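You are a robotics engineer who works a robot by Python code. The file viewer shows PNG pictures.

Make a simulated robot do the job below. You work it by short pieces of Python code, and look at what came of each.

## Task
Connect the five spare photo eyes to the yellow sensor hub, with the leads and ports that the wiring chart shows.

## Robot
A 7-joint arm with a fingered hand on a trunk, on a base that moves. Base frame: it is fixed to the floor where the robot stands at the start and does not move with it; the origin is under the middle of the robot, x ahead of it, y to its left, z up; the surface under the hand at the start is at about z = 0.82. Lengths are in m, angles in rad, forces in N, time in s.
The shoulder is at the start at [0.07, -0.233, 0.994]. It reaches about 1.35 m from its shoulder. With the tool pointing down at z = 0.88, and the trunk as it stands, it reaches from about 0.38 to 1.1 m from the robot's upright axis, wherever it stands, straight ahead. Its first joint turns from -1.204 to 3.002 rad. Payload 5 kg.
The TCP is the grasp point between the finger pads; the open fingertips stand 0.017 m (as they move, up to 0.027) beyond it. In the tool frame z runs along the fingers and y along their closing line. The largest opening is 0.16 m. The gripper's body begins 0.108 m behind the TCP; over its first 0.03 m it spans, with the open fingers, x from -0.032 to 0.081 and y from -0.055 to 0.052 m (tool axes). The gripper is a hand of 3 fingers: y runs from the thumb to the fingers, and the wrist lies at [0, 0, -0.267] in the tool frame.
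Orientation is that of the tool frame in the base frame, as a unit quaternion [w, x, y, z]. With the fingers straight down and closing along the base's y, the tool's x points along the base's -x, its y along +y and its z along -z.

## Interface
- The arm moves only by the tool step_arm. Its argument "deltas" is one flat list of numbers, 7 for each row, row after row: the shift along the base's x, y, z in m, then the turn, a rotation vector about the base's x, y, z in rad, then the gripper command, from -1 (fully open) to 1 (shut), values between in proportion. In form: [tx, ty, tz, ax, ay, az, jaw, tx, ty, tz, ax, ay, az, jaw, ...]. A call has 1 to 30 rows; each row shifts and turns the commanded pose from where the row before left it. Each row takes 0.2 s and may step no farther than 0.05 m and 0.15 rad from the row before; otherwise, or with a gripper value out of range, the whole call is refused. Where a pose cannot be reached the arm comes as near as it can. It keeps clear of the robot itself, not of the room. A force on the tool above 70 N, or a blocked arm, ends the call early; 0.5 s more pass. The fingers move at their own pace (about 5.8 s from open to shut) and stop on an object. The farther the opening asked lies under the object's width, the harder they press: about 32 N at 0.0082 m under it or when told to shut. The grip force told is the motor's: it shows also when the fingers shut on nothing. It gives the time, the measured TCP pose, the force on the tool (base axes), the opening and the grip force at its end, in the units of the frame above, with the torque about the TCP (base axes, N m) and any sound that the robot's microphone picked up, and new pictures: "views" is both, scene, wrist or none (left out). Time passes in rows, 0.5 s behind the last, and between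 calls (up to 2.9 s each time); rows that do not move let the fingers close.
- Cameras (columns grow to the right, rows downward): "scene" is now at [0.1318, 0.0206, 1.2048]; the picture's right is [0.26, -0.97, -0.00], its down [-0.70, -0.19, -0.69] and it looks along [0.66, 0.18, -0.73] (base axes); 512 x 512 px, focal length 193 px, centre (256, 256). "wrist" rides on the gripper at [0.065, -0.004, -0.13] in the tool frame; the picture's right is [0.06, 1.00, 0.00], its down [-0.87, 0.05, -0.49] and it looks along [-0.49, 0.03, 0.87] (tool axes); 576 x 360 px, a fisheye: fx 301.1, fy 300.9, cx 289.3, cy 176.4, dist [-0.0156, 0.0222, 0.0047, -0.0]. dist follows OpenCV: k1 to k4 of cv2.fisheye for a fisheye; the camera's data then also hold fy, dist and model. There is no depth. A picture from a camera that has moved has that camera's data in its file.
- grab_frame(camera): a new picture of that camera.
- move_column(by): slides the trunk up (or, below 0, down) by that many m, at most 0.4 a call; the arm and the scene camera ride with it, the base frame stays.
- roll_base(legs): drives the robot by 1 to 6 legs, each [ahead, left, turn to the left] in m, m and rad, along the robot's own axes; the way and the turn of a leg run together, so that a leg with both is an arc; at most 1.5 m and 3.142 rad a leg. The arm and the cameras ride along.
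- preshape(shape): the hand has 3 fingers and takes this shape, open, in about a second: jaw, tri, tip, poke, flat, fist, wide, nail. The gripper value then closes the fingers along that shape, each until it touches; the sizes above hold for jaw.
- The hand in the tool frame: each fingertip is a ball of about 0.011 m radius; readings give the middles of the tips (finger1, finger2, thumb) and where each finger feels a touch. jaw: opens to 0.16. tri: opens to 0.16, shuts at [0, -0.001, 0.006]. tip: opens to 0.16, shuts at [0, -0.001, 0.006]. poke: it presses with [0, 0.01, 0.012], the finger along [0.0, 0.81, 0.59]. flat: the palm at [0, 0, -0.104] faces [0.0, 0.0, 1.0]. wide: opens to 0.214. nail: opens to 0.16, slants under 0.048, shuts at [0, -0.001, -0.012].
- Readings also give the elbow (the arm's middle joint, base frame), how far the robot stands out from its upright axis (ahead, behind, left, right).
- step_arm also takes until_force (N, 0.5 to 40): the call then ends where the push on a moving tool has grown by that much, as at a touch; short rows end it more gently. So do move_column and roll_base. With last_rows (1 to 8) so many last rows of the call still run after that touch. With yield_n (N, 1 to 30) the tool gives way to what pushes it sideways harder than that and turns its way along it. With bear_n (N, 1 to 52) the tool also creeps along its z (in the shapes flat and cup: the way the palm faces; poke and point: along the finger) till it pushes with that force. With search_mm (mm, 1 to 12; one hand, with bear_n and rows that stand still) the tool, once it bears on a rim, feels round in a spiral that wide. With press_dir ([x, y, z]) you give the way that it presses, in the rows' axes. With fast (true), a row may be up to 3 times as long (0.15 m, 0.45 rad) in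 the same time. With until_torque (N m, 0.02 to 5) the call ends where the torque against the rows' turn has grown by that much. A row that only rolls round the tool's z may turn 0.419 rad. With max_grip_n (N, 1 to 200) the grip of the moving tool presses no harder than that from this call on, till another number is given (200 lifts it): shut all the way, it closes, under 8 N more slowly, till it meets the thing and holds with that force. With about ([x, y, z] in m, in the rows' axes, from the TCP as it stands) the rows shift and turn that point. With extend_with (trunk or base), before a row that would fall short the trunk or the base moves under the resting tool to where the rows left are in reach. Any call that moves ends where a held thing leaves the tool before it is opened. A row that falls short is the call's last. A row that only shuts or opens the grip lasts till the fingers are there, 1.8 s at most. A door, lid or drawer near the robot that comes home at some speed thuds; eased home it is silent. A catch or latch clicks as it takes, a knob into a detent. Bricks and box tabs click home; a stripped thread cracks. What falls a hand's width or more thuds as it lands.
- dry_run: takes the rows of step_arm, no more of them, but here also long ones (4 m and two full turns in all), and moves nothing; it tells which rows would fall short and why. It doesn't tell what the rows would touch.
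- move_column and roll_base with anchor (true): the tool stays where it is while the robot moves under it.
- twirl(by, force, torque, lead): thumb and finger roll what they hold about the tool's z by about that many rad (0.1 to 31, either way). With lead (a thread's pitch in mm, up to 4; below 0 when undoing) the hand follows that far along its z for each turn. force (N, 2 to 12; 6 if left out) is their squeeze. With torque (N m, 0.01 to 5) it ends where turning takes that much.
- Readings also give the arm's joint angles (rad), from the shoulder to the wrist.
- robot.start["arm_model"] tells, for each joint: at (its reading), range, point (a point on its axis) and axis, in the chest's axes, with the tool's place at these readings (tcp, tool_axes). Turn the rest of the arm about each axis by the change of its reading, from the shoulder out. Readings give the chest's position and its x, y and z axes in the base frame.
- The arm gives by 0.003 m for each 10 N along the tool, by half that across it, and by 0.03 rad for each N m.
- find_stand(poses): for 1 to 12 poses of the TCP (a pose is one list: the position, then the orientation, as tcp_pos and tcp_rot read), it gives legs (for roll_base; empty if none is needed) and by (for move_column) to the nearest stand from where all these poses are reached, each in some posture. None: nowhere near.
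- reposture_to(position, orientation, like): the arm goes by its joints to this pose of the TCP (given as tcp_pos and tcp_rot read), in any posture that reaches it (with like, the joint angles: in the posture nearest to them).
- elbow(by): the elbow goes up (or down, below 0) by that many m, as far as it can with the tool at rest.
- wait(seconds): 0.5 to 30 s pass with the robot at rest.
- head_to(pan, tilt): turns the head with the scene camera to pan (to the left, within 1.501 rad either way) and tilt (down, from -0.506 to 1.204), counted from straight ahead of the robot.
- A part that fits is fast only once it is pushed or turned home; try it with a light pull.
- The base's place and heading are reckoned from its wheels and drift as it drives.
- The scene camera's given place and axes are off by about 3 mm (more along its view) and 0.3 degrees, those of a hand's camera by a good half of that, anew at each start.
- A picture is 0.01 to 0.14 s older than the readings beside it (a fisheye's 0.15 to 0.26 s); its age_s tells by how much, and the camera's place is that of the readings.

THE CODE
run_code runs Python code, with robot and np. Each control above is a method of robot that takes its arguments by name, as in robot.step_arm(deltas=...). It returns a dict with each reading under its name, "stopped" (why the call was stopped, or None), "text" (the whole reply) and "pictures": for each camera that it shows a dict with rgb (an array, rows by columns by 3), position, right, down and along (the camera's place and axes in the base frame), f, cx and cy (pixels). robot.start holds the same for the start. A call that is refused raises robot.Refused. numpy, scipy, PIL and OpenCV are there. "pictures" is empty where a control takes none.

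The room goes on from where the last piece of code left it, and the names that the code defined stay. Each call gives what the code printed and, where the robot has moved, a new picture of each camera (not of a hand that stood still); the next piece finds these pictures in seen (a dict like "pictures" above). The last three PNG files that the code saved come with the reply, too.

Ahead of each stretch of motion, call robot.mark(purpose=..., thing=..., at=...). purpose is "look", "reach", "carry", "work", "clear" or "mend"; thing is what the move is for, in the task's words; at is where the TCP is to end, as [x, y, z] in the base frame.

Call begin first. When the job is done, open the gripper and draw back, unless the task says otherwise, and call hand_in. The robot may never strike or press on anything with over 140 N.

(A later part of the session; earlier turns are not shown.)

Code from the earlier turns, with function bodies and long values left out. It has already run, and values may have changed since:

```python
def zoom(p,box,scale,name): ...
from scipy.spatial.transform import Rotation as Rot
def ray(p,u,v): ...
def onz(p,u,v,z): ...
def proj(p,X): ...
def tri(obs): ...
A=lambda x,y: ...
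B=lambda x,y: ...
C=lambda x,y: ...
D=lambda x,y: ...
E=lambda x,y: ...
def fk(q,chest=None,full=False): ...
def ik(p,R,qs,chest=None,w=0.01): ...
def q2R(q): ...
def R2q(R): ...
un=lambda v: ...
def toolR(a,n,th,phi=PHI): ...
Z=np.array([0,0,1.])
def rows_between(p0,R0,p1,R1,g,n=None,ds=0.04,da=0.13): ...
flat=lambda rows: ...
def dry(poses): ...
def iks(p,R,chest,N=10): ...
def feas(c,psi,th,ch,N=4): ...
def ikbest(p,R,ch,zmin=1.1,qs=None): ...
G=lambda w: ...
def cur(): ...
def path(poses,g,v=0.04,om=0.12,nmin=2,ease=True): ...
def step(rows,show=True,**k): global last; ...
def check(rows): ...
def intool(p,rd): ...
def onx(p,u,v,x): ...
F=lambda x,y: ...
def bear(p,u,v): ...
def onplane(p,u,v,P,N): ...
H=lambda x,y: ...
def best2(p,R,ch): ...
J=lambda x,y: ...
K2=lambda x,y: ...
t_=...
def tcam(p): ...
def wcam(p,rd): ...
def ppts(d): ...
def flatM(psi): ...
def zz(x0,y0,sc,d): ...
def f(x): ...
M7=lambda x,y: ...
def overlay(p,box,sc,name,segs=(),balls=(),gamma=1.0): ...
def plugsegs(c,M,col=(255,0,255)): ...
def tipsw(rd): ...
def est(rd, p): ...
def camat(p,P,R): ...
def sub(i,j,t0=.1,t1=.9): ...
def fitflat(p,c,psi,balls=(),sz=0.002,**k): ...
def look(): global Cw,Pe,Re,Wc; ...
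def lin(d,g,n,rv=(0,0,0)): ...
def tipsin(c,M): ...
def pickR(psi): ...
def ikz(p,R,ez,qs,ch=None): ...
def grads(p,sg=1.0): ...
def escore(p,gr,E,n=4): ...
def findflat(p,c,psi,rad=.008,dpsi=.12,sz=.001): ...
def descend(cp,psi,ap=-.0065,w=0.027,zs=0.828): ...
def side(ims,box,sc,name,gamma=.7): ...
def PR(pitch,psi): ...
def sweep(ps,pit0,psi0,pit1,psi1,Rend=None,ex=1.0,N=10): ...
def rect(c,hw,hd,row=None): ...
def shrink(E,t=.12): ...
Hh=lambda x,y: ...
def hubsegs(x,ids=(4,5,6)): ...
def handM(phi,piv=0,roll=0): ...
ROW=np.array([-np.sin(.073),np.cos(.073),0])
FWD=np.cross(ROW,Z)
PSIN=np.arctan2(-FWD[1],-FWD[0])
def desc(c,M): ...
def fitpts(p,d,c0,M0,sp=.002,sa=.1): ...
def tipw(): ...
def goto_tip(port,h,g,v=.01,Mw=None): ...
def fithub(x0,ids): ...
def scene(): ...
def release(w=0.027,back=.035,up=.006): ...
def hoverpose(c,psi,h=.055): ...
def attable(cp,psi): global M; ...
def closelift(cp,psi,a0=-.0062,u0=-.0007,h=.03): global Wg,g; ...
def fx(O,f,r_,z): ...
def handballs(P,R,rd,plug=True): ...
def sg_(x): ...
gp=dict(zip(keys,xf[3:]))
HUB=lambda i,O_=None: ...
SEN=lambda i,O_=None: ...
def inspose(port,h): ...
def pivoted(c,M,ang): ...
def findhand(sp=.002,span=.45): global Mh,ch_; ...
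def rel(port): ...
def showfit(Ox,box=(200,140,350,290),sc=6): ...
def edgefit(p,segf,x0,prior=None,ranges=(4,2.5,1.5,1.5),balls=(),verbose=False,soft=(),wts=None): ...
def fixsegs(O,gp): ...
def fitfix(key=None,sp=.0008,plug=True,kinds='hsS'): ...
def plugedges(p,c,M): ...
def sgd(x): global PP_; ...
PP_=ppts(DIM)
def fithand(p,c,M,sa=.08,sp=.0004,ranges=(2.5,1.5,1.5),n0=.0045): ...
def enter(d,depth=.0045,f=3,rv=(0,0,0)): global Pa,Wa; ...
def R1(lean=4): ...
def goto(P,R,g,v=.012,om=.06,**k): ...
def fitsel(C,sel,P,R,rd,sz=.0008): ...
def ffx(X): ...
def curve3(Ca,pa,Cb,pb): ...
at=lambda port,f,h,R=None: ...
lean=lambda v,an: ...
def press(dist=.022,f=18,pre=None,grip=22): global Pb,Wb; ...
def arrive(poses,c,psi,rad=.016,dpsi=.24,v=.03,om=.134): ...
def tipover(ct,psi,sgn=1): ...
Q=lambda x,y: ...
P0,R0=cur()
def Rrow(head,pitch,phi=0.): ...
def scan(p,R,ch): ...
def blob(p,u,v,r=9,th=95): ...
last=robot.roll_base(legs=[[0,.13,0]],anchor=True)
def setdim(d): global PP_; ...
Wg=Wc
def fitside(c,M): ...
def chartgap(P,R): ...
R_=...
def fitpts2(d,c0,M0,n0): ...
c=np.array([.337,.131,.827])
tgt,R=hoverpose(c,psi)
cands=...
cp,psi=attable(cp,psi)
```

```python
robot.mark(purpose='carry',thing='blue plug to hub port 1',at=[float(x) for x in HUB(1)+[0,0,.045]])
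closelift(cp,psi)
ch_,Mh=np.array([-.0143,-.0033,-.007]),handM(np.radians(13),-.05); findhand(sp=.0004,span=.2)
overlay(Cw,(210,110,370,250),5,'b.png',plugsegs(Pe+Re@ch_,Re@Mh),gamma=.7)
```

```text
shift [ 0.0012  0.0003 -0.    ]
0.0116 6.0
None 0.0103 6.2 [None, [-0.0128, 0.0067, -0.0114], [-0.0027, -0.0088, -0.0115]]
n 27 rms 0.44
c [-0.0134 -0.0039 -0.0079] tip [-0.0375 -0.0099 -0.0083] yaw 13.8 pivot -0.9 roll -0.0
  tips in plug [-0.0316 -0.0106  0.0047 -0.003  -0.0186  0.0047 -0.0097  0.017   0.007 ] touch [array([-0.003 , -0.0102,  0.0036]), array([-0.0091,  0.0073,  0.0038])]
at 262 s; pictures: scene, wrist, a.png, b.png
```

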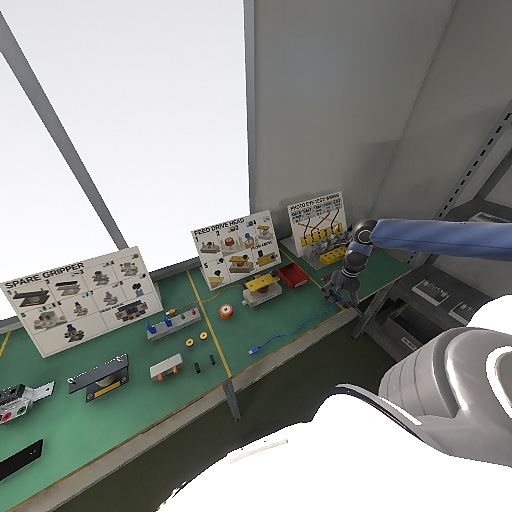

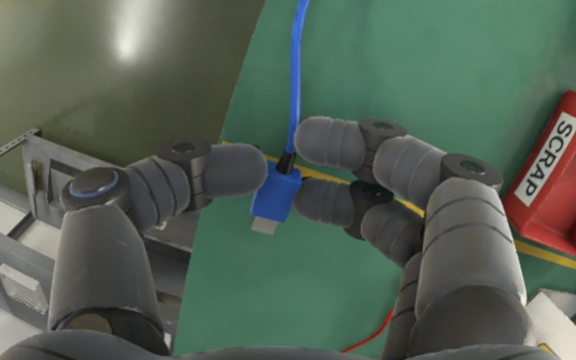

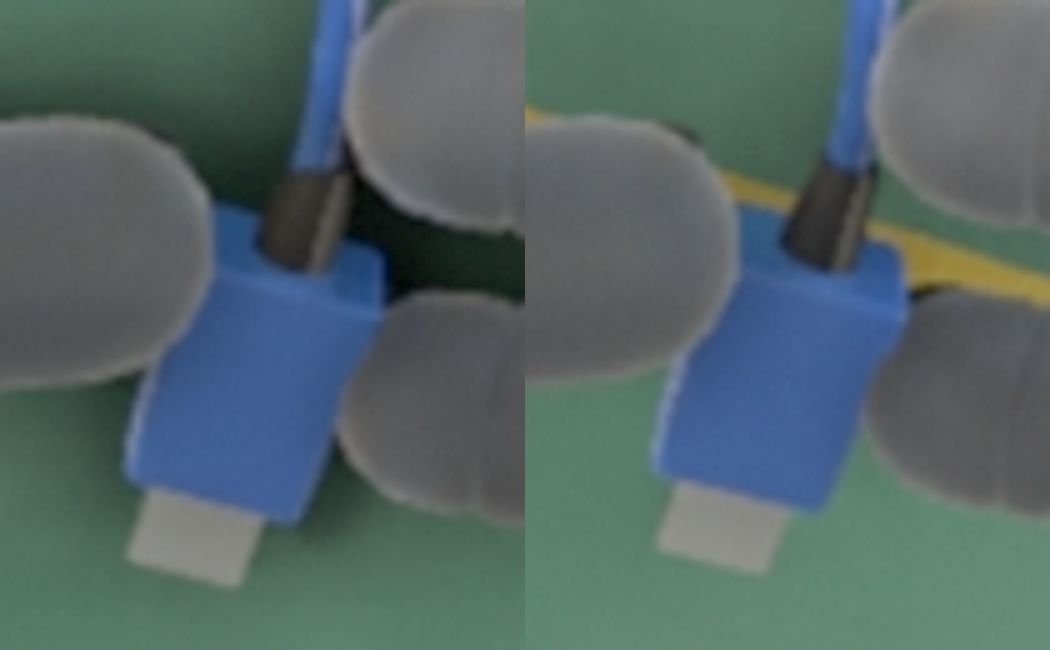

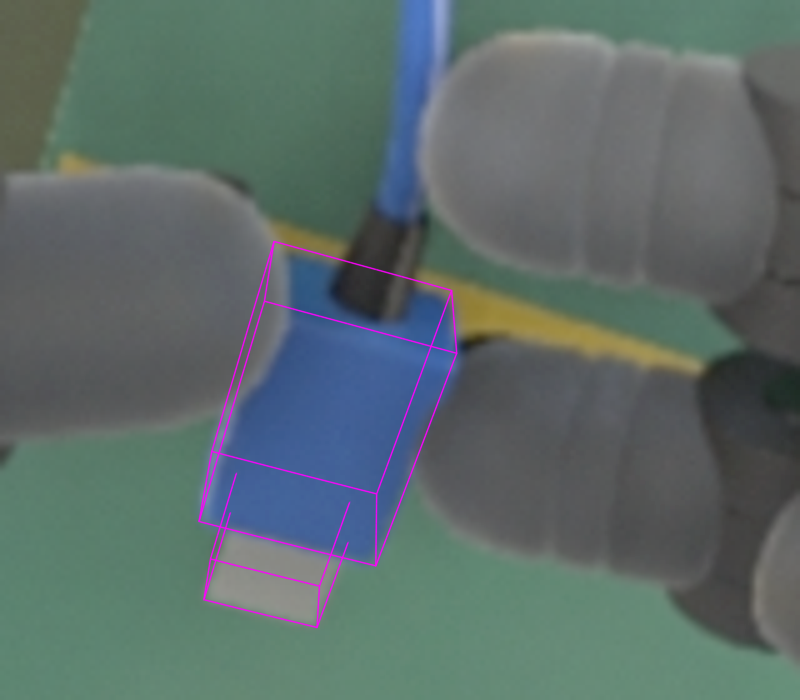

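```python
g=G(.002)
port=HUB(1);tgt,R=inspose(port,.02);print(tgt)
rows=path(sweep([[.40,.04,.90],[.51,-.02,.925],tgt],0,psi,np.pi/2,PSIN,Rend=R,ex=1.2),g,v=.025,om=.12);print(len(rows))
if check(rows+lin([0,0,-.035],g,1)):
    step(rows);look();findhand();Ox=fitfix(('h',1));d=rel(HUB(1,Ox));showfit(Ox,(180,120,380,320),4)
```

```text
[ 0.6066 -0.0169  0.9176]
21
t: 267.4
tcp_pos: [0.6073, -0.0169, 0.9162]
tcp_rot: [0.059, 0.695, 0.11, 0.708]
wrist_force: [-1.1, -0.1, 0.5]
moment: [0.05, 0.0, -0.03]
width: 0.0103
finger_force: 6.2
fingertips: [[0.0149, 0.0139, -0.0121], [-0.0152, 0.0155, -0.0106], [0.0001, -0.0179, -0.0124]]
touch: [-, [-0.0132, 0.0068, -0.0126], [-0.0022, -0.0088, -0.0131]]
joint angles: [1.412, 1.428, -2.513, 1.581, 1.115, -0.082, 2.862]
elbow: [0.0526, -0.048, 1.2962]
joints allow a turn about the tool's z of: [0.0, -5.76]
chest position: [-0.1181, 0.7258, 1.3429]
n 25 rms 0.49
c [-0.0117 -0.0024 -0.0104] tip [-0.0356 -0.0088 -0.0078] yaw 14.8 pivot 6.2 roll 1.3
  tips in plug [-0.0299 -0.0089 -0.0018 -0.0012 -0.0182 -0.0004 -0.0076  0.0179  0.0016] touch [array([-0.0012, -0.0094,  0.0018]), array([-0.0078,  0.0085,  0.002 ])]
n 44 rms 0.31
O [ 0.6093 -0.1829  0.8588]
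tip-port fwd,row,up [ 0.0021 -0.0018  0.0204] tilt fwd,row [6.7 1.1]
at 268 s; pictures: scene, wrist, a.png
```

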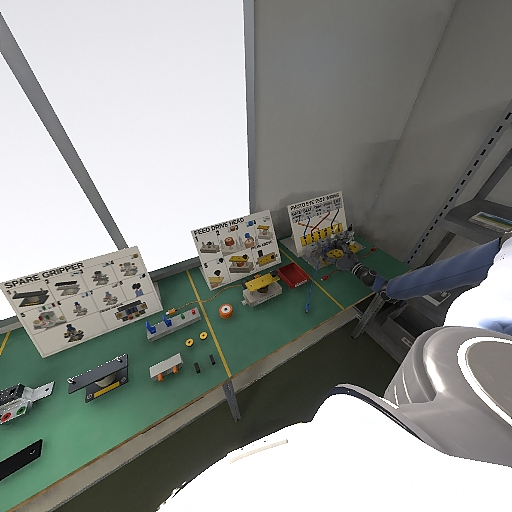

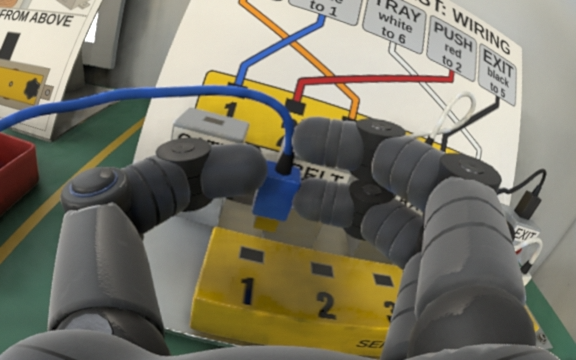

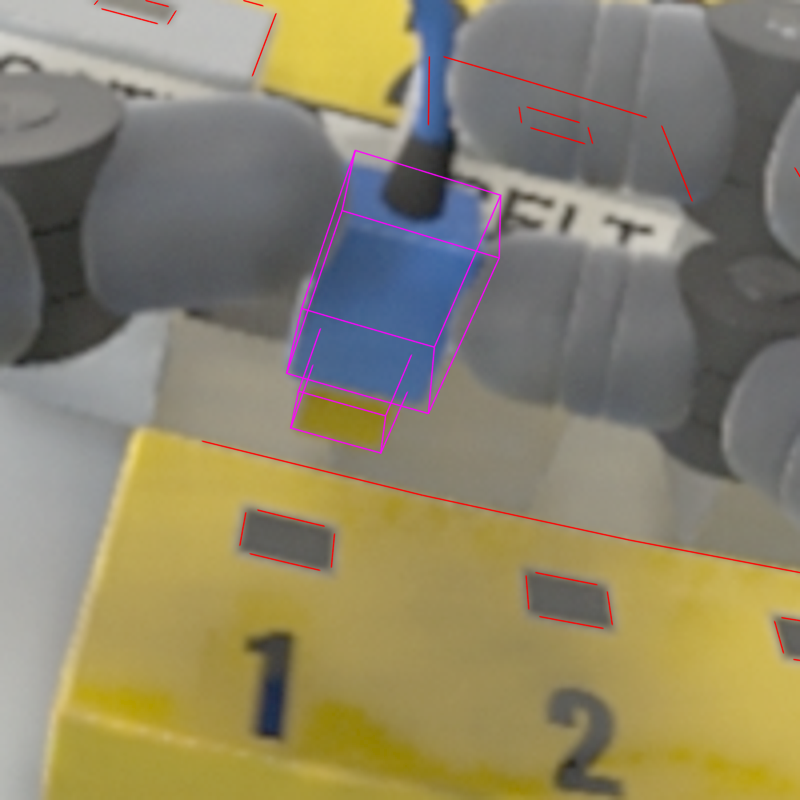

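```python
side([Wg,Wc],(235,135,325,245),7,'a.png',.7)
S=scene();zoom(S,(260,210,400,350),7,'b.png')
```

```text
at 271 s; pictures: a.png, b.png
```

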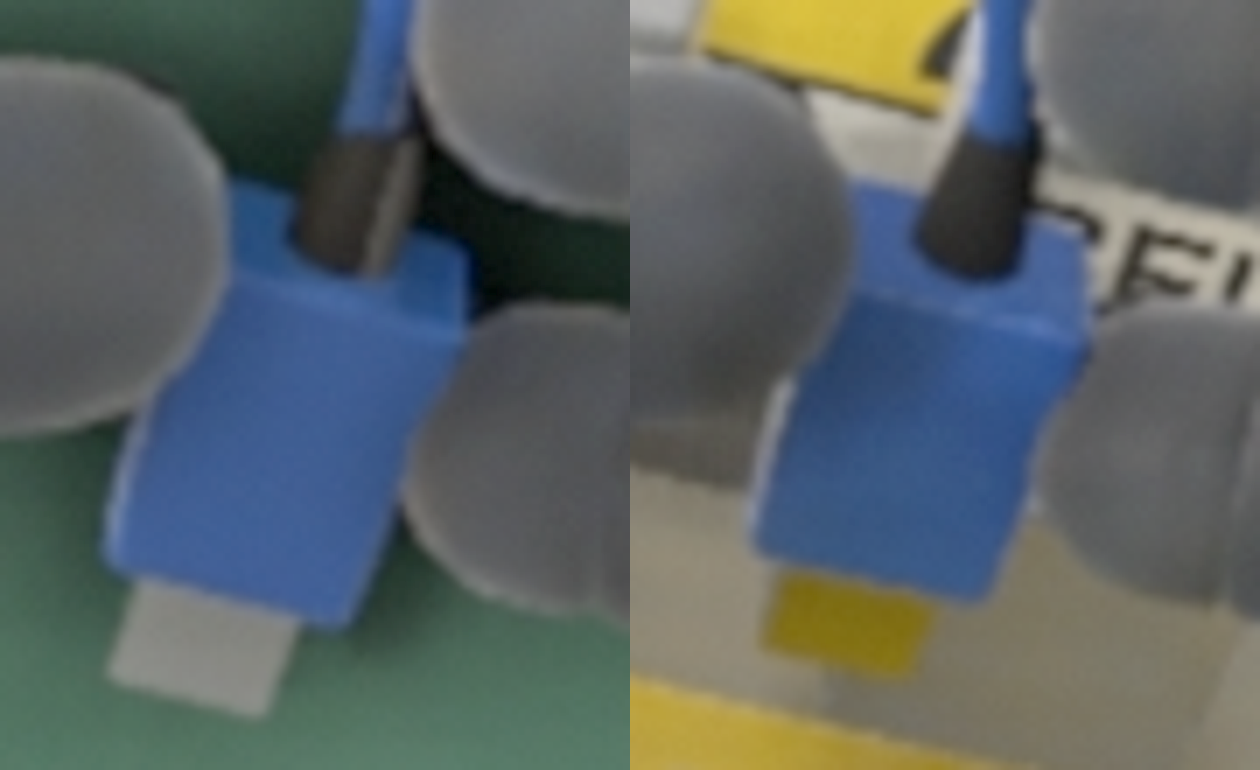

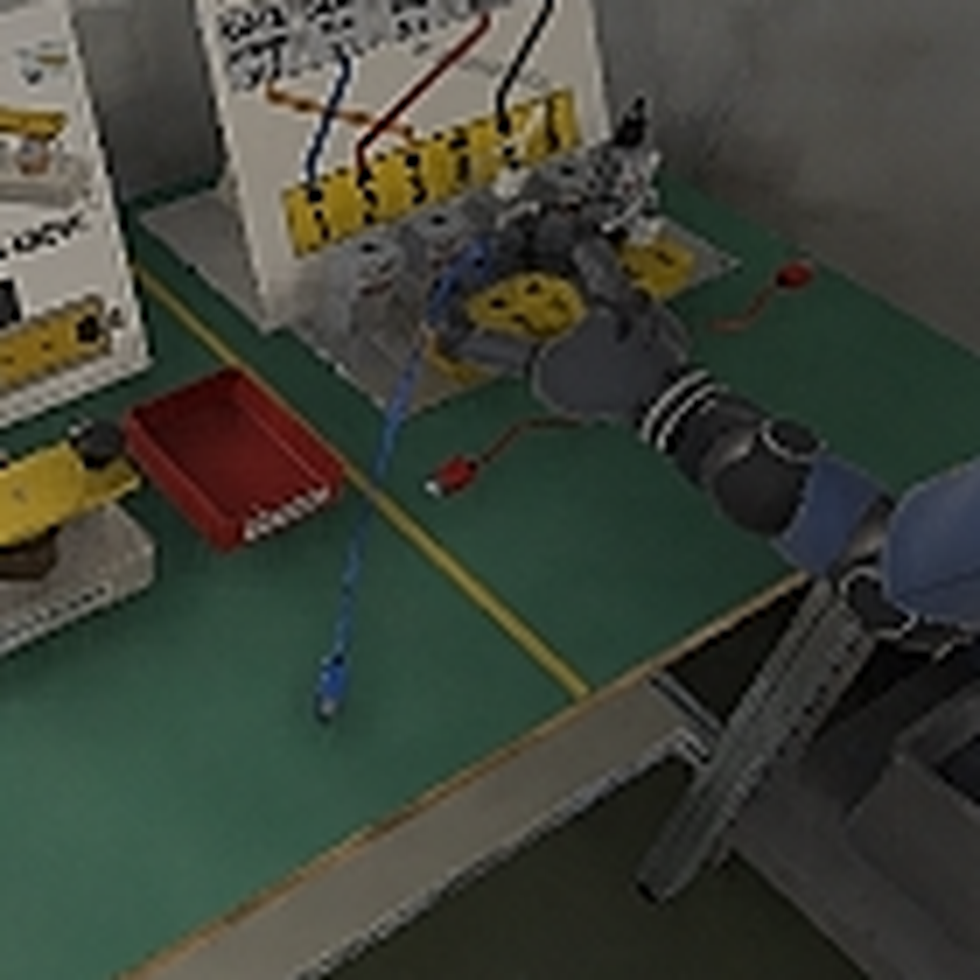

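```python
ch_,Mh=np.array([-.0134,-.0039,-.0079]),handM(np.radians(13.8),0.0);desc(ch_,Mh)
findhand(sp=.0003,span=.45)
d=rel(HUB(1,Ox));showfit(Ox,(225,135,345,275),6)
print(PP_)
```

```text
c [-0.0134 -0.0039 -0.0079] tip [-0.0376 -0.0098 -0.0079] yaw 13.8 pivot 0.0 roll 0.0
  tips in plug [-0.0317 -0.0105  0.0042 -0.0029 -0.0193  0.0027 -0.0098  0.0168  0.0045] touch [array([-0.0027, -0.0103,  0.0047]), array([-0.0097,  0.0074,  0.0052])]
n 21 rms 0.38
c [-0.0145 -0.0024 -0.0072] tip [-0.0383 -0.0091 -0.0045] yaw 15.7 pivot 6.3 roll -0.0
  tips in plug [-0.033  -0.0077  0.0013 -0.0045 -0.0174  0.003  -0.0104  0.0189  0.0041] touch [array([-0.0043, -0.0085,  0.005 ]), array([-0.0107,  0.0095,  0.0048])]
tip-port fwd,row,up [ 0.0055 -0.0022  0.0178] tilt fwd,row [6.8 1.9]
{'Flt': array([ 0.0126, -0.0089,  0.0063]), 'Blt': array([-0.0126, -0.0089,  0.0063]), 'Tlt': array([ 0.0241, -0.006 ,  0.0035]), 'Rlt': array([ 0.0126, -0.006 ,  0.0035]), 'Flb': array([ 0.0126, -0.0089, -0.0063]), 'Blb': array([-0.0126, -0.0089, -0.0063]), 'Tlb': array([ 0.0241, -0.006 , -0.0035]), 'Rlb': array([ 0.0126, -0.006 , -0.0035]), 'Frt': array([0.0126, 0.0089, 0.0063]), 'Brt': array([-0.0126,  0.0089,  0.0063]), 'Trt': array([0.0241, 0.006 , 0.0035]), 'Rrt': array([0.0126, 0.006 , 0.0035]), 'Frb': array([ 0.0126,  0.0089, -0.0063]), 'Brb': array([-0.0126,  0.0089, -0.0063]), 'Trb': array([ 0.0241,  0.006 , -0.0035]), 'Rrb': array([ 0.0126,  0.006 , -0.0035])}
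at 271 s; pictures: a.png
```

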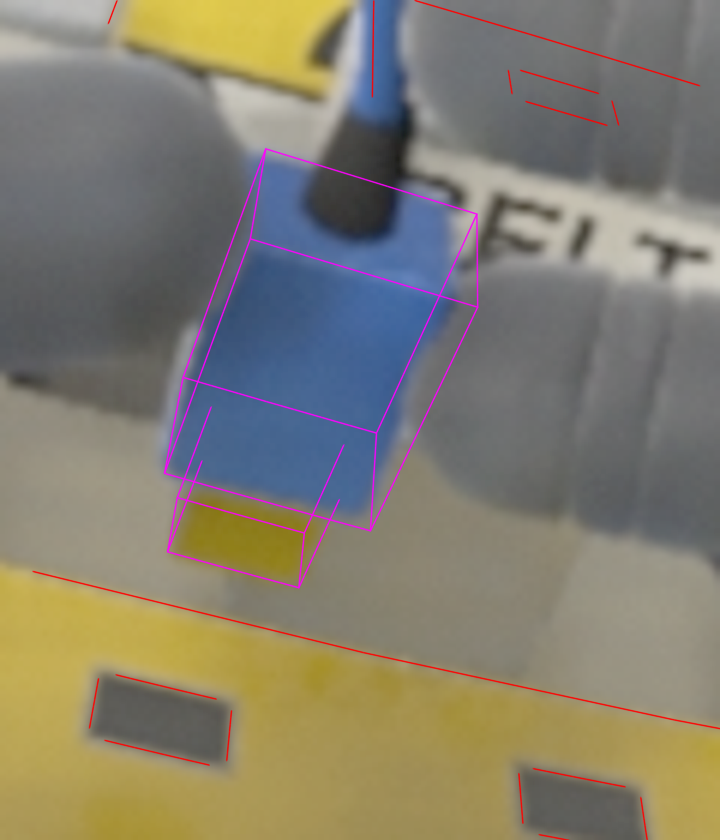

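```python
c0,M0=np.array([-.0134,-.0039,-.0079]),handM(np.radians(13.8),0.0)
ca,Ma=fitpts2(zz(235,135,7,dict(Flt=(101,565),Frt=(345,632),Brt=(470,345),Brb=(468,242),Tlt=(106,678),Trt=(266,718))),c0,M0,.0045);desc(ca,Ma)
ch_,Mh=fitpts2(zz(235,135,7,dict(Flt=(118,548),Frt=(358,608),Brt=(459,345),Brb=(457,232),Tlt=(131,645),Trt=(284,683))),c0,M0,.0045);desc(ch_,Mh)
d=rel(HUB(1,Ox))
ch_,Mh=fithand(Wc,ch_,Mh,sp=.0004,sa=.08,ranges=(1.5,1.2));desc(ch_,Mh)
d=rel(HUB(1,Ox));showfit(Ox,(225,135,345,275),6)
```

```text
res [-1.  -0.9  4.  -1.1 -1.   1.8  1.5 -3.6 -4.7  0.4  1.3  1.9]
c [-0.0064 -0.0031 -0.0178] tip [-0.0112 -0.0088 -0.0415] yaw 50.3 pivot -72.5 roll -13.2
  tips in plug [-0.0135  0.0143 -0.0197 -0.0095  0.0168  0.0101 -0.003  -0.0159 -0.0054] touch [array([-0.0059,  0.0087,  0.0077]), array([-0.004 , -0.0068, -0.0032])]
res [-2.2 -0.7  4.1 -1.4 -1.   1.7  2.  -3.4 -5.2  0.7  2.6  1.3]
c [-0.0062 -0.003  -0.0164] tip [-0.0088 -0.0074 -0.0408] yaw 60.0 pivot -78.2 roll -10.0
  tips in plug [-0.0093  0.015  -0.0209 -0.008   0.0175  0.0092 -0.0019 -0.0156 -0.0055] touch [array([-0.0047,  0.0092,  0.0072]), array([-0.0026, -0.0065, -0.0035])]
tip-port fwd,row,up [-0.0311  0.0032  0.0465] tilt fwd,row [-56.    8.4]
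n 17 rms 0.32
c [-0.0037 -0.0025 -0.0186] tip [-0.0065 -0.005  -0.0433] yaw 41.6 pivot -81.3 roll -5.5
  tips in plug [-0.0102  0.0148 -0.0182 -0.0085  0.0176  0.0118 -0.005  -0.0161 -0.0025] touch [array([-0.0058,  0.0091,  0.0099]), array([-0.005 , -0.0069, -0.0006])]
tip-port fwd,row,up [-0.0336  0.0014  0.0492] tilt fwd,row [-56.6   4. ]
at 271 s; pictures: a.png
```

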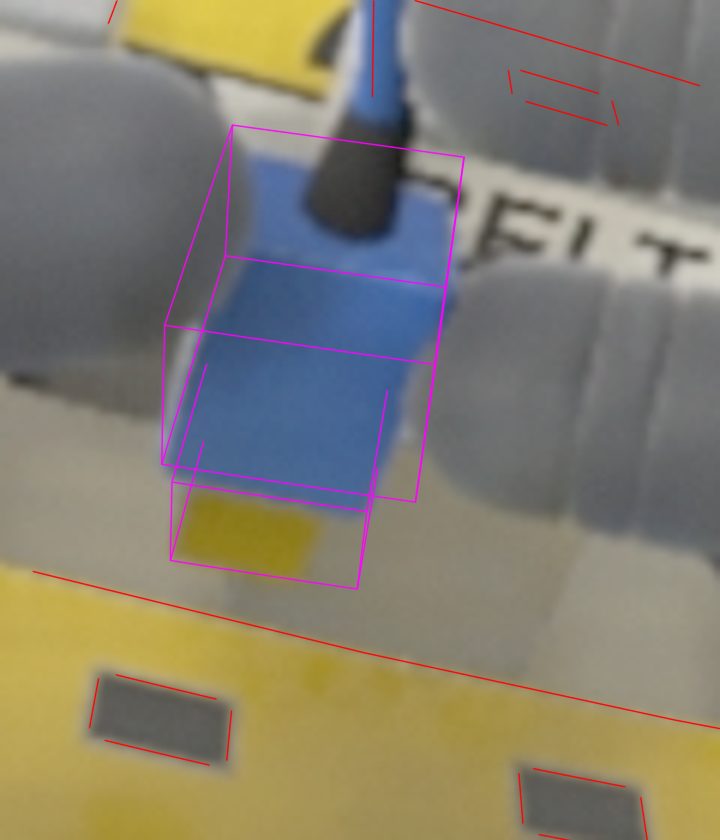

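```python
ca,Ma=fitpts2(zz(235,135,7,dict(Frt=(101,565),Flt=(345,632),Blt=(470,345),Blb=(468,242),Trt=(106,678),Tlt=(266,718))),c0,M0,.0045);desc(ca,Ma)
ch_,Mh=fitpts2(zz(235,135,7,dict(Frt=(118,548),Flt=(358,608),Blt=(459,345),Blb=(457,232),Trt=(131,645),Tlt=(284,683))),c0,M0,.0045);desc(ch_,Mh)
d=rel(HUB(1,Ox));cb,Mb=ch_,Mh
ch_,Mh=fithand(Wc,ch_,Mh,sp=.0004,sa=.08,ranges=(1.5,1.2));desc(ch_,Mh)
d=rel(HUB(1,Ox));showfit(Ox,(225,135,345,275),6)
```

```text
res [ 0.3  0.1  0.5  0.1 -0.  -0.7 -0.6  1.2  0.1 -0.6 -0.3 -0.2]
c [-0.0142 -0.0036 -0.0085] tip [-0.0383 -0.0101 -0.0088] yaw 15.0 pivot -0.7 roll 0.6
  tips in plug [-0.0326 -0.0094  0.004  -0.004  -0.0187  0.002  -0.0101  0.0175  0.0042] touch [array([-0.0036, -0.0098,  0.0041]), array([-0.0102,  0.0081,  0.0048])]
res [-0.5  0.7  0.1  0.2 -0.2 -0.4  0.6  0.1 -0.2 -0.1  0.2 -0.5]
c [-0.0141 -0.0036 -0.0071] tip [-0.0383 -0.0086 -0.0041] yaw 11.6 pivot 6.8 roll 0.9
  tips in plug [-0.0323 -0.0113  0.001  -0.0031 -0.0189  0.0029 -0.0115  0.0168  0.0042] touch [array([-0.0036, -0.0101,  0.005 ]), array([-0.0112,  0.0074,  0.0048])]
tip-port fwd,row,up [ 0.0058 -0.0027  0.0179] tilt fwd,row [ 7.4 -2.1]
n 26 rms 0.37
c [-0.0136 -0.0039 -0.0075] tip [-0.0378 -0.009  -0.0051] yaw 11.9 pivot 5.4 roll -0.1
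  tips in plug [-0.0318 -0.0115  0.0017 -0.0027 -0.0193  0.0029 -0.0109  0.0165  0.0039] touch [array([-0.0031, -0.0104,  0.0049]), array([-0.0106,  0.0072,  0.0046])]
tip-port fwd,row,up [ 0.0048 -0.0021  0.0182] tilt fwd,row [ 6.  -1.9]
at 271 s; pictures: a.png
```

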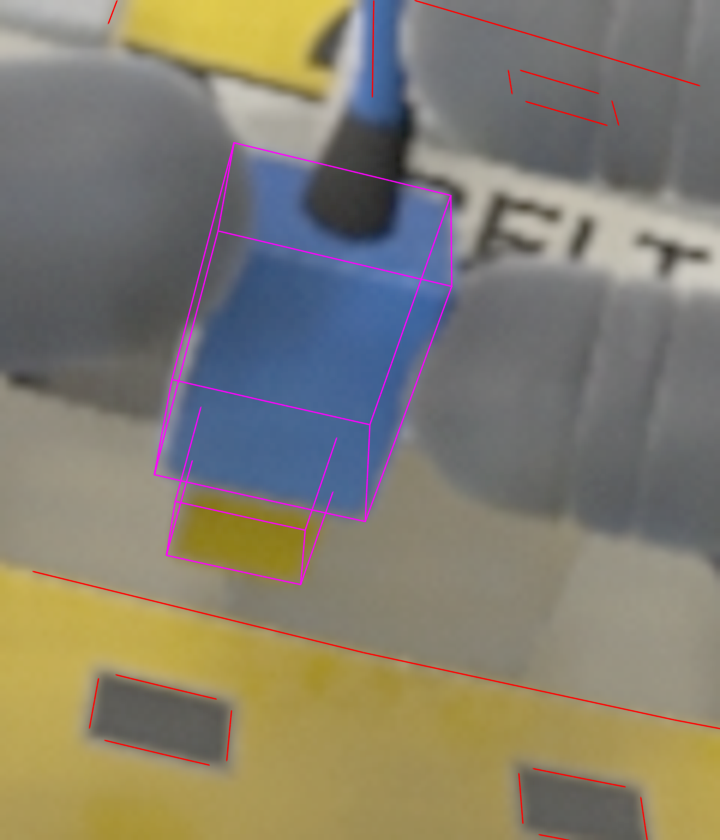

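```python
ch_=(ch_+cb)/2;Mh=Rot.from_matrix([Mh,Mb]).mean().as_matrix()
O=Ox.copy()
t_,R_=inspose(HUB(1),.004);P0,R0=cur()
rows=path([(P0+t_-Pe,R_@Re.T@R0)],g,v=.01,om=.06)
if check(rows+lin([0,0,-.022],g,1)):
    goto_tip(HUB(1),.004,g)
    ch_,Mh=fithand(Wc,ch_,Mh,sp=.0004,sa=.06,ranges=(2,1.5,1.2));desc(ch_,Mh)
    Ox=fitfix(('h',1));d=rel(HUB(1,Ox));showfit(Ox,(215,135,345,275),6);print(last['joint angles'])
```

```text
Traceback (most recent call last):
  File "code108", line 1, in <module>
    ch_=(ch_+cb)/2;Mh=Rot.from_matrix([Mh,Mb]).mean().as_matrix()
                      ~~~~~~~~~~~~~~~^^^^^^^^^
ValueError: Non-positive determinant (left-handed or null coordinate frame) in rotation matrix 0: [[-0.9741  0.2059 -0.0933]
 [-0.2052 -0.9786 -0.0173]
 [ 0.0948 -0.0023 -0.9955]].
at 271 s; pictures: none, as the robot has not moved
```

```python
avgM=lambda A_,B_:Rot.from_rotvec(Rot.from_matrix(B_@A_.T).as_rotvec()/2).as_matrix()@A_
Mh=avgM(Mh,Mb)
O=Ox.copy()
t_,R_=inspose(HUB(1),.004);P0,R0=cur()
rows=path([(P0+t_-Pe,R_@Re.T@R0)],g,v=.01,om=.06)
if check(rows+lin([0,0,-.022],g,1)):
    goto_tip(HUB(1),.004,g)
    ch_,Mh=fithand(Wc,ch_,Mh,sp=.0004,sa=.06,ranges=(2,1.5,1.2));desc(ch_,Mh)
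    Ox=fitfix(('h',1));d=rel(HUB(1,Ox));showfit(Ox,(215,135,345,275),6);print(last['joint angles'])
```

```text
None [0.9, -0.2, 0.2]
n 26 rms 0.54
c [-0.0136 -0.0034 -0.0074] tip [-0.0378 -0.0088 -0.0054] yaw 12.5 pivot 4.6 roll 1.4
  tips in plug [-0.0318 -0.0108  0.0019 -0.0027 -0.0189  0.0025 -0.0106  0.017   0.0046] touch [array([-0.003 , -0.0107,  0.004 ]), array([-0.0109,  0.008 ,  0.0056])]
n 46 rms 0.41
O [ 0.6105 -0.1819  0.8577]
tip-port fwd,row,up [-0.001   0.0003  0.005 ] tilt fwd,row [-1.3  0.8]
[1.414, 1.491, -2.426, 1.63, 0.913, -0.049, 2.871]
at 272 s; pictures: scene, wrist, a.png
```

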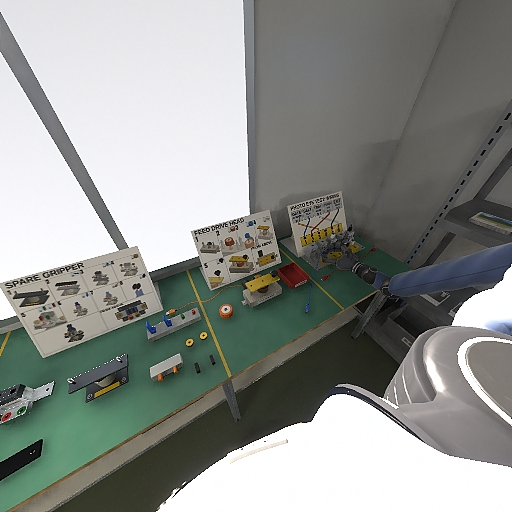

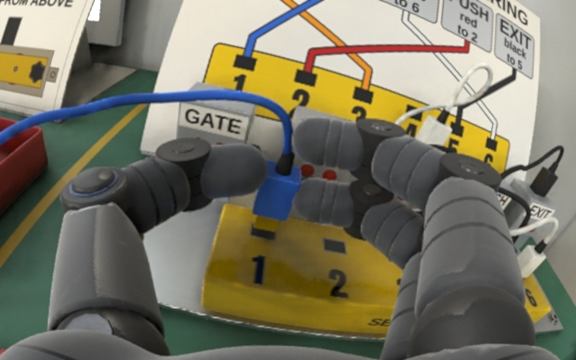

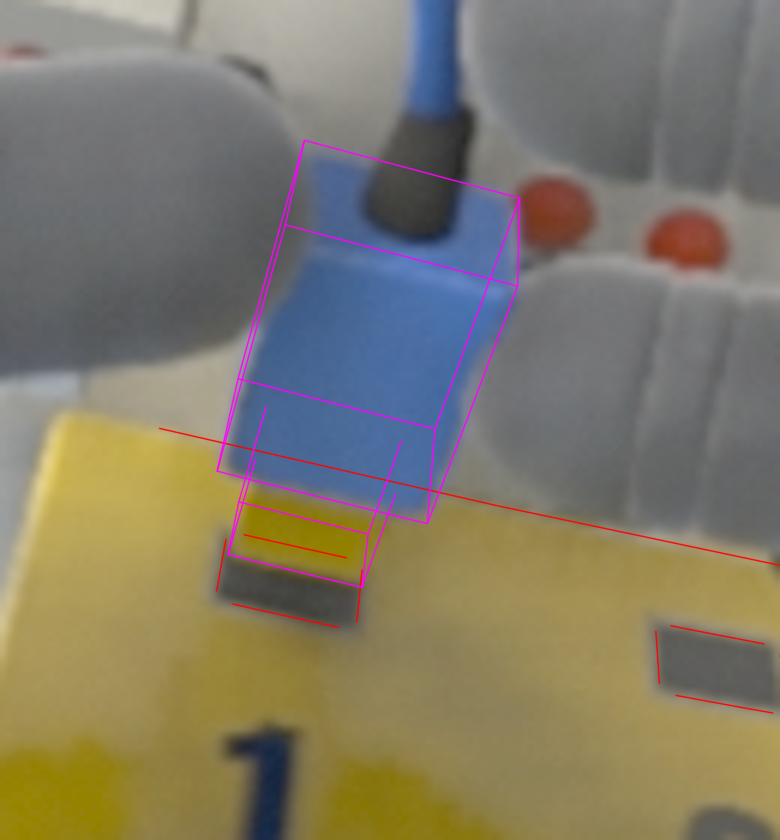

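```python
robot.mark(purpose='work',thing='blue plug into hub port 1',at=[float(Pe[0]),float(Pe[1]),.881])
d[0]=-.0002
enter(d,depth=.005)
```

```text
stopped in row 12: the force on the tool changed by as much as was asked; the commanded pose now lies on the row's line, as far along as the tool got [-0.9, -0.1, 1.8] 0.0103 moved [-0.0007 -0.0026 -0.0081] [ 0.6059 -0.0169  0.8926]
at 275 s; pictures: scene, wrist, b.png
```

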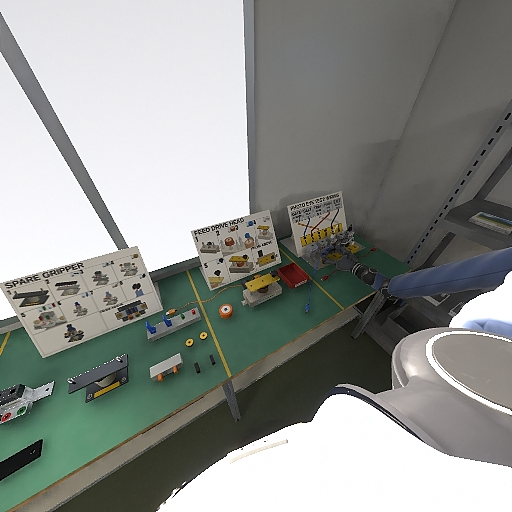

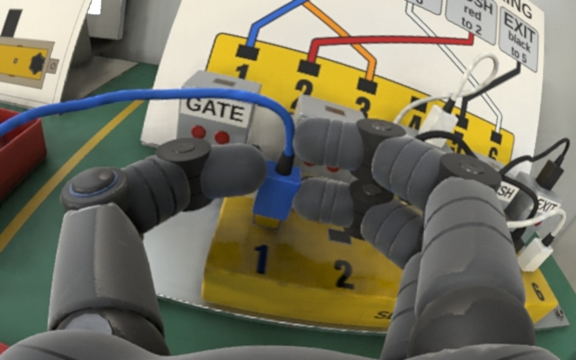

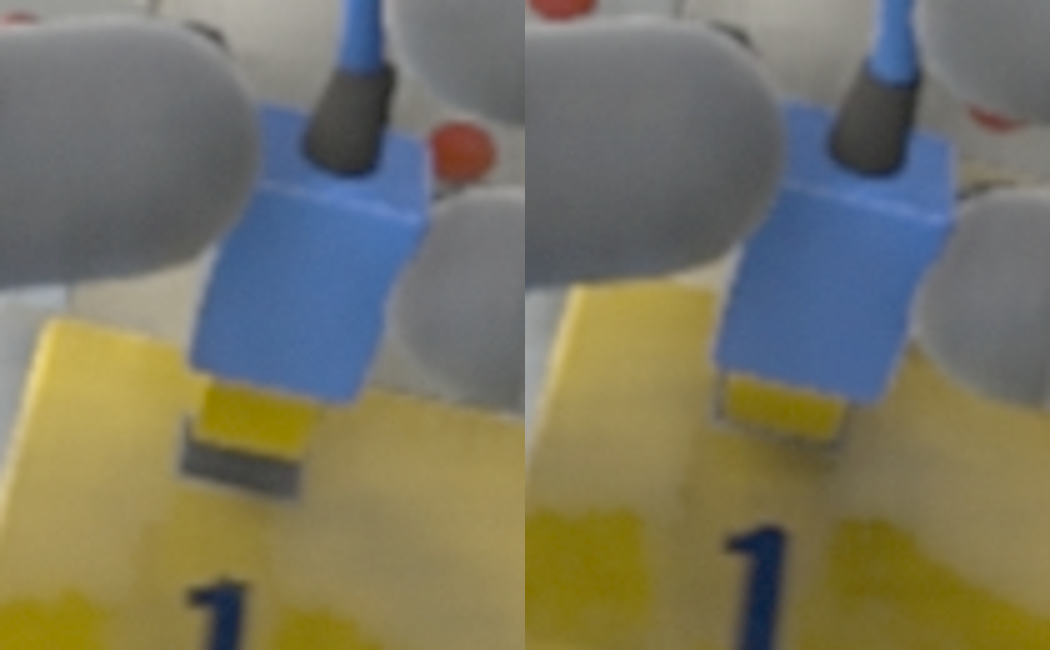

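```python
ok=press(dist=.021,f=18,grip=22);print(ok)
```

```text
heard snap stopped in row 15: the force on the tool changed by as much as was asked; the commanded pose now lies on the row's line, as far along as the tool got [-0.4, 1.8, 3.8] 0.0073 22.6 moved [ 0.0016  0.0014 -0.0082] [ 0.6075 -0.0155  0.8844] [[0.0075, 0.0058, -0.0105], [-0.0138, 0.0085, -0.0099], [-0.0046, -0.0085, -0.0101]]
pull: stopped in row 4: the force on the tool changed by as much as was asked; the commanded pose now lies on the row's line, as far along as the tool got None [-0.0009 -0.0002 -0.0002] [-0.4, 2.2, -1.0]
True
at 280 s; pictures: scene, wrist, b.png
```

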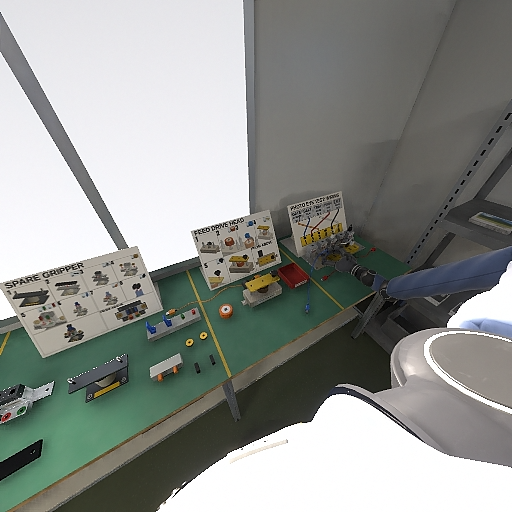

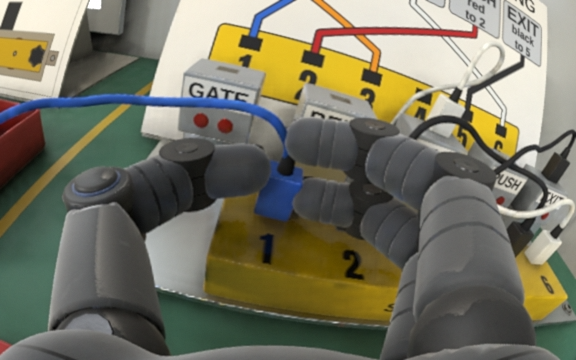

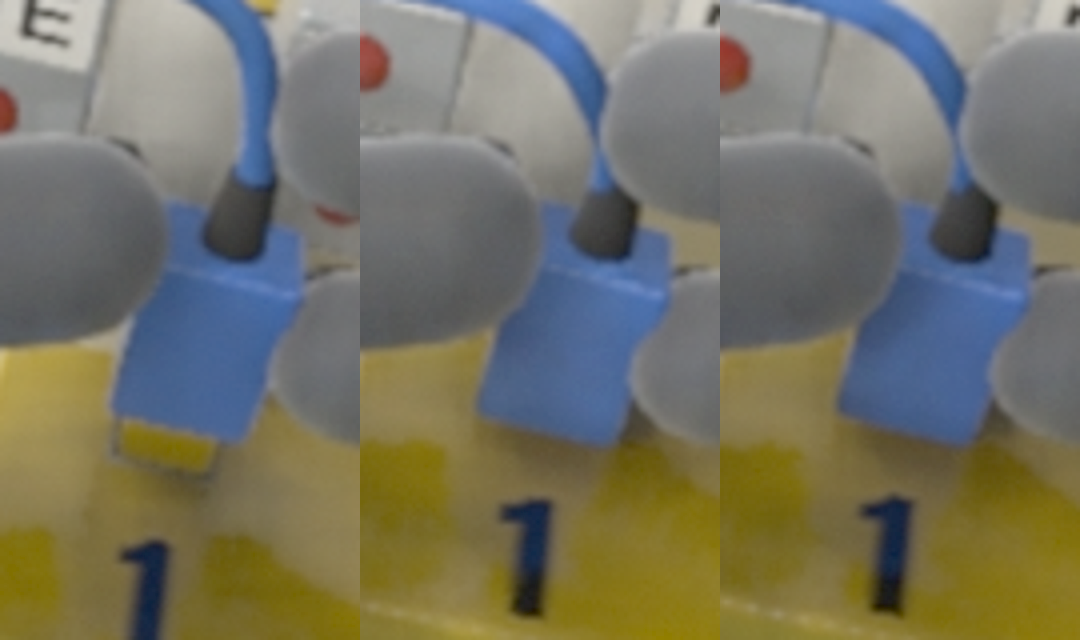

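```python
robot.mark(purpose='clear',thing='blue plug in hub port 1',at=[.567,-.018,.895])
release(back=.04)
look();S=scene();zoom(S,(285,275,335,325),16,'a.png')
print(onz(S,307,307.5,.827))
```

```text
None 0.0273
[0.3737 0.2677 0.827 ]
at 283 s; pictures: scene, wrist, a.png
```

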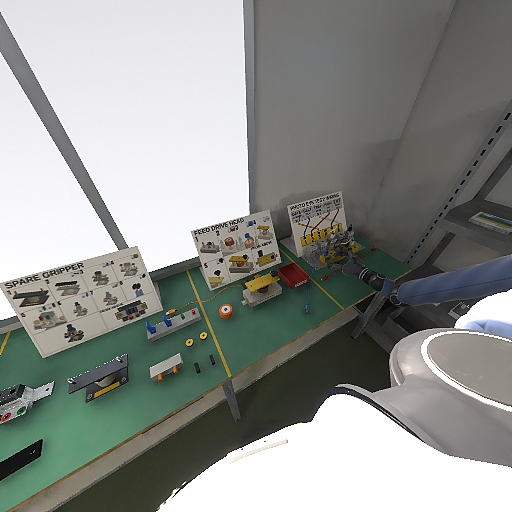

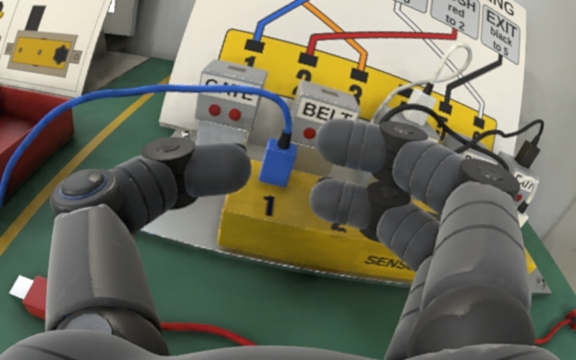

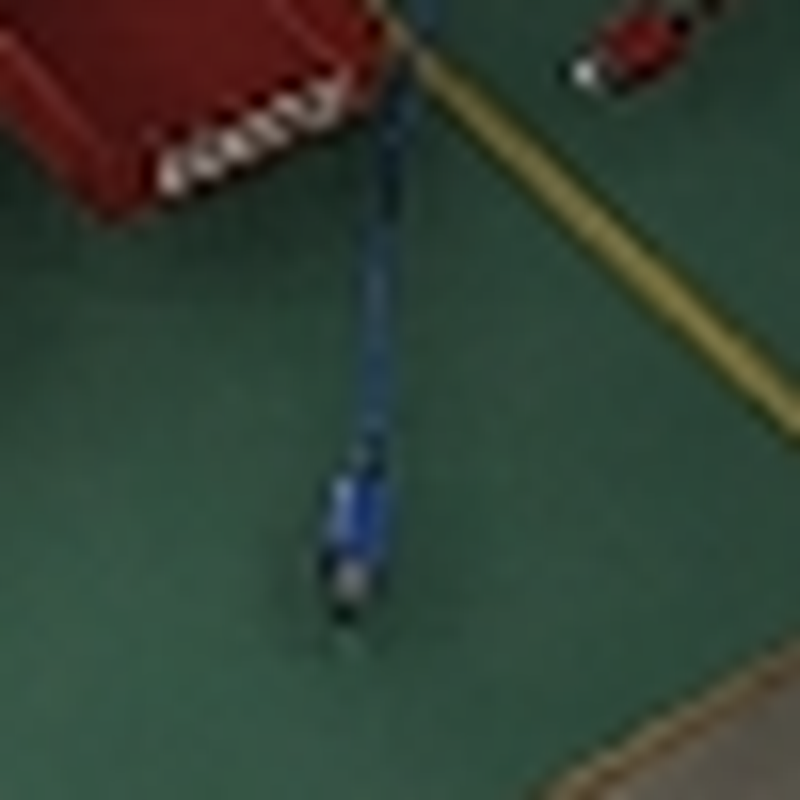

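```python
pa=onz(S,285+372/16-.5,275+440/16-.5,.83);pb=onz(S,285+350/16-.5,275+582/16-.5,.832);c=onz(S,285+358/16-.5,275+515/16-.5,.836);print(pa,pb,c,np.arctan2(*(pb-pa)[[1,0]]))
psi=2.1
tgt,R=hoverpose(c,psi);print(tgt)
for zz_ in (.92,.90):
    ps=sweep([[.45,.0,zz_],[.385,.12,zz_],tgt],np.pi/2-.11,PSIN,0,psi,Rend=R,ex=.6,N=14)
    rows=path(ps,G(.027),v=.03,om=.134);print(len(rows),check(rows+lin([0,0,-.055],G(.027),1)))
q,e=ik(tgt,R,np.array([1.7,1.6,-1.95,2.15,-1.3,-.14,-2.0]));print(q,e)
```

```text
[0.3949 0.2483 0.83  ] [0.3582 0.2836 0.832 ] [0.373  0.2708 0.836 ] 2.3761469002600633
[0.3812 0.2601 0.875 ]
42 True
42 True
[ 1.6675  1.362  -1.9578  2.23   -1.3315 -0.1643 -1.5423] 9.667302418230275e-05
at 283 s; pictures: scene, wrist
```

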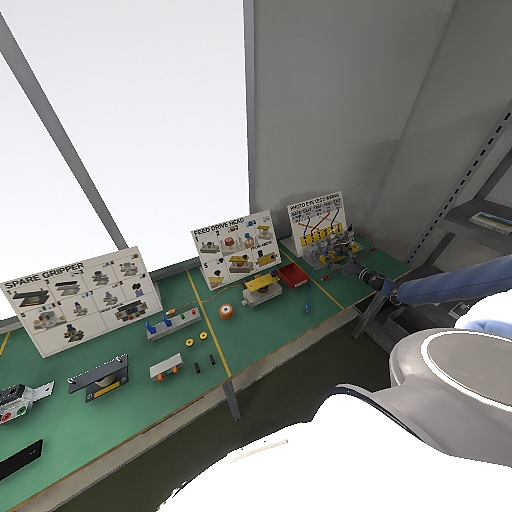

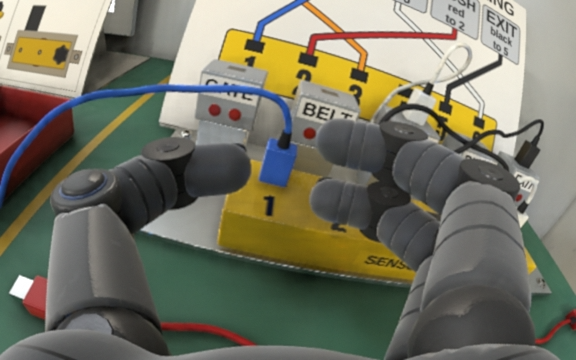

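```python
print(gp)
PLUG=[('h',5),('h',6),('s',4),('s',2),('h',1)]
def boxes():
    Bx={}
    Rf=np.stack([FWD,ROW,Z],1)
    Bx['hub']=(fx(O,(gp['hb']-gp['hf'])/2,(gp['hl']-gp['hr'])/2,-.02),Rf,np.array([(gp['hb']+gp['hf'])/2,(gp['hl']+gp['hr'])/2,.02]))
    for i in range(5):Bx['sen%d'%i]=(SEN(i)-Z*.04,Rf,np.array([gp['sf'],gp['sw'],.04]))
    for k,i in PLUG:
        p=(HUB if k=='h' else SEN)(i);Bx['plug%s%d'%(k,i)]=(p+Z*.013,Rf,np.array([.0065,.009,.013]));Bx['boot%s%d'%(k,i)]=(p+Z*.032,Rf,np.array([.004,.004,.006]))
    Bx['tray']=(np.array([.565,.212,.838]),Rf,np.array([.078,.055,.018]))
    Bx['drive']=(np.array([.562,.45,.875]),Rf,np.array([.068,.10,.055]))
    Bx['bench']=(np.array([.70,.6,.7705]),Rf,np.array([.436,1.0,.05]))
    return Bx
def allballs(P,R,rd=None):
    B_=handballs(P,R,rd or last,False)
    B_+=[(P+R@np.array(t),r_) for t,r_ in (([.06,0,-.13],.028),([0,.02,-.135],.038),([0,-.02,-.135],.038),([0,0,-.19],.04),([0,0,-.267],.048))]
    return B_
def gaps(poses,n=4):
    out={};Bx=boxes()
    for j,(P,R) in enumerate(poses):
        Bl=allballs(np.array(P),R);C_=np.array([b[0] for b in Bl]);r_=np.array([b[1] for b in Bl])
        for k,(c_,Rb,h) in Bx.items():
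            q=np.abs((C_-c_)@Rb)-h;dd=np.linalg.norm(np.maximum(q,0),axis=1)+np.minimum(q.max(1),0)-r_
            if k not in out or dd.min()<out[k][0]:out[k]=(round(float(dd.min()),4),j,int(dd.argmin()))
        v=C_-SEN(2);dd=((.0653+.6*v[:,2])-v@FWD)/np.hypot(1,.6)-r_;dd[np.abs(v@ROW)>.28]=1
        if 'chart' not in out or dd.min()<out['chart'][0]:out['chart']=(round(float(dd.min()),4),j,int(dd.argmin()))
    print(sorted(out.items(),key=lambda x:x[1][0])[:n]);return min(v[0] for v in out.values())
def poses_of(rows):
    P,R=cur();out=[]
    for r_ in rows:P=P+np.array(r_[:3]);R=Rot.from_rotvec(r_[3:6]).as_matrix()@R;out.append((P,R))
    return out
psi=2.3
tgt,R=hoverpose(c,psi)
ps=sweep([[.45,.0,.92],[.385,.12,.91],tgt],np.pi/2-.11,PSIN,0,psi,Rend=R,ex=.7,N=14)
rows=path(ps,G(.027),v=.03,om=.134);print(len(rows),check(rows));gaps(poses_of(rows))
```

```text
{'sx': 0.0686, 'sy': 0.213, 'sz': 0.0432, 'sw': 0.023, 'sf': 0.0175, 'hf': np.float64(0.03879733167050765), 'hb': np.float64(0.016285771945394184), 'hl': np.float64(0.1906183176235353), 'hr': np.float64(0.06572388805412842)}
43 True
[('hub', (0.016, 0, 12)), ('plugh1', (0.0291, 0, 12)), ('booth1', (0.0327, 0, 0)), ('bench', (0.0388, 5, 31))]
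at 283 s; pictures: scene, wrist
```

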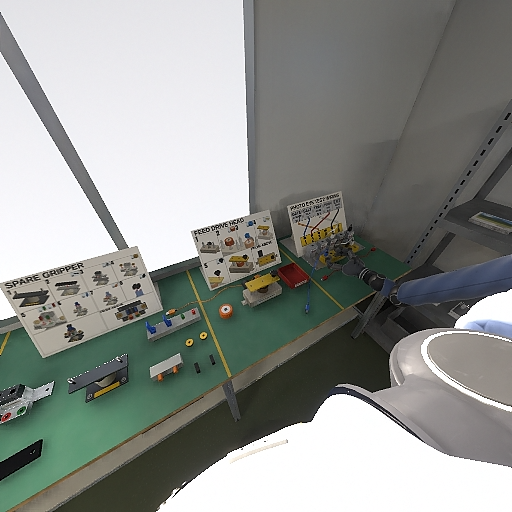

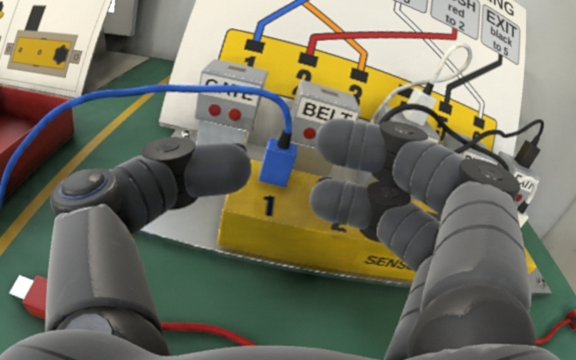

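```python
robot.mark(purpose='reach',thing='free plug of the blue lead',at=[.382,.262,.822])
step(rows,show=False);look();print(last['stopped'],Pe,last['width'],last['joint angles'])
zoom(Wc,(200,60,360,220),6,'b.png')
```

```text
None [0.384  0.2604 0.8756] 0.0273 [1.134, 1.374, -1.339, 2.227, -1.468, -0.188, -1.756]
at 292 s; pictures: scene, wrist, b.png
```

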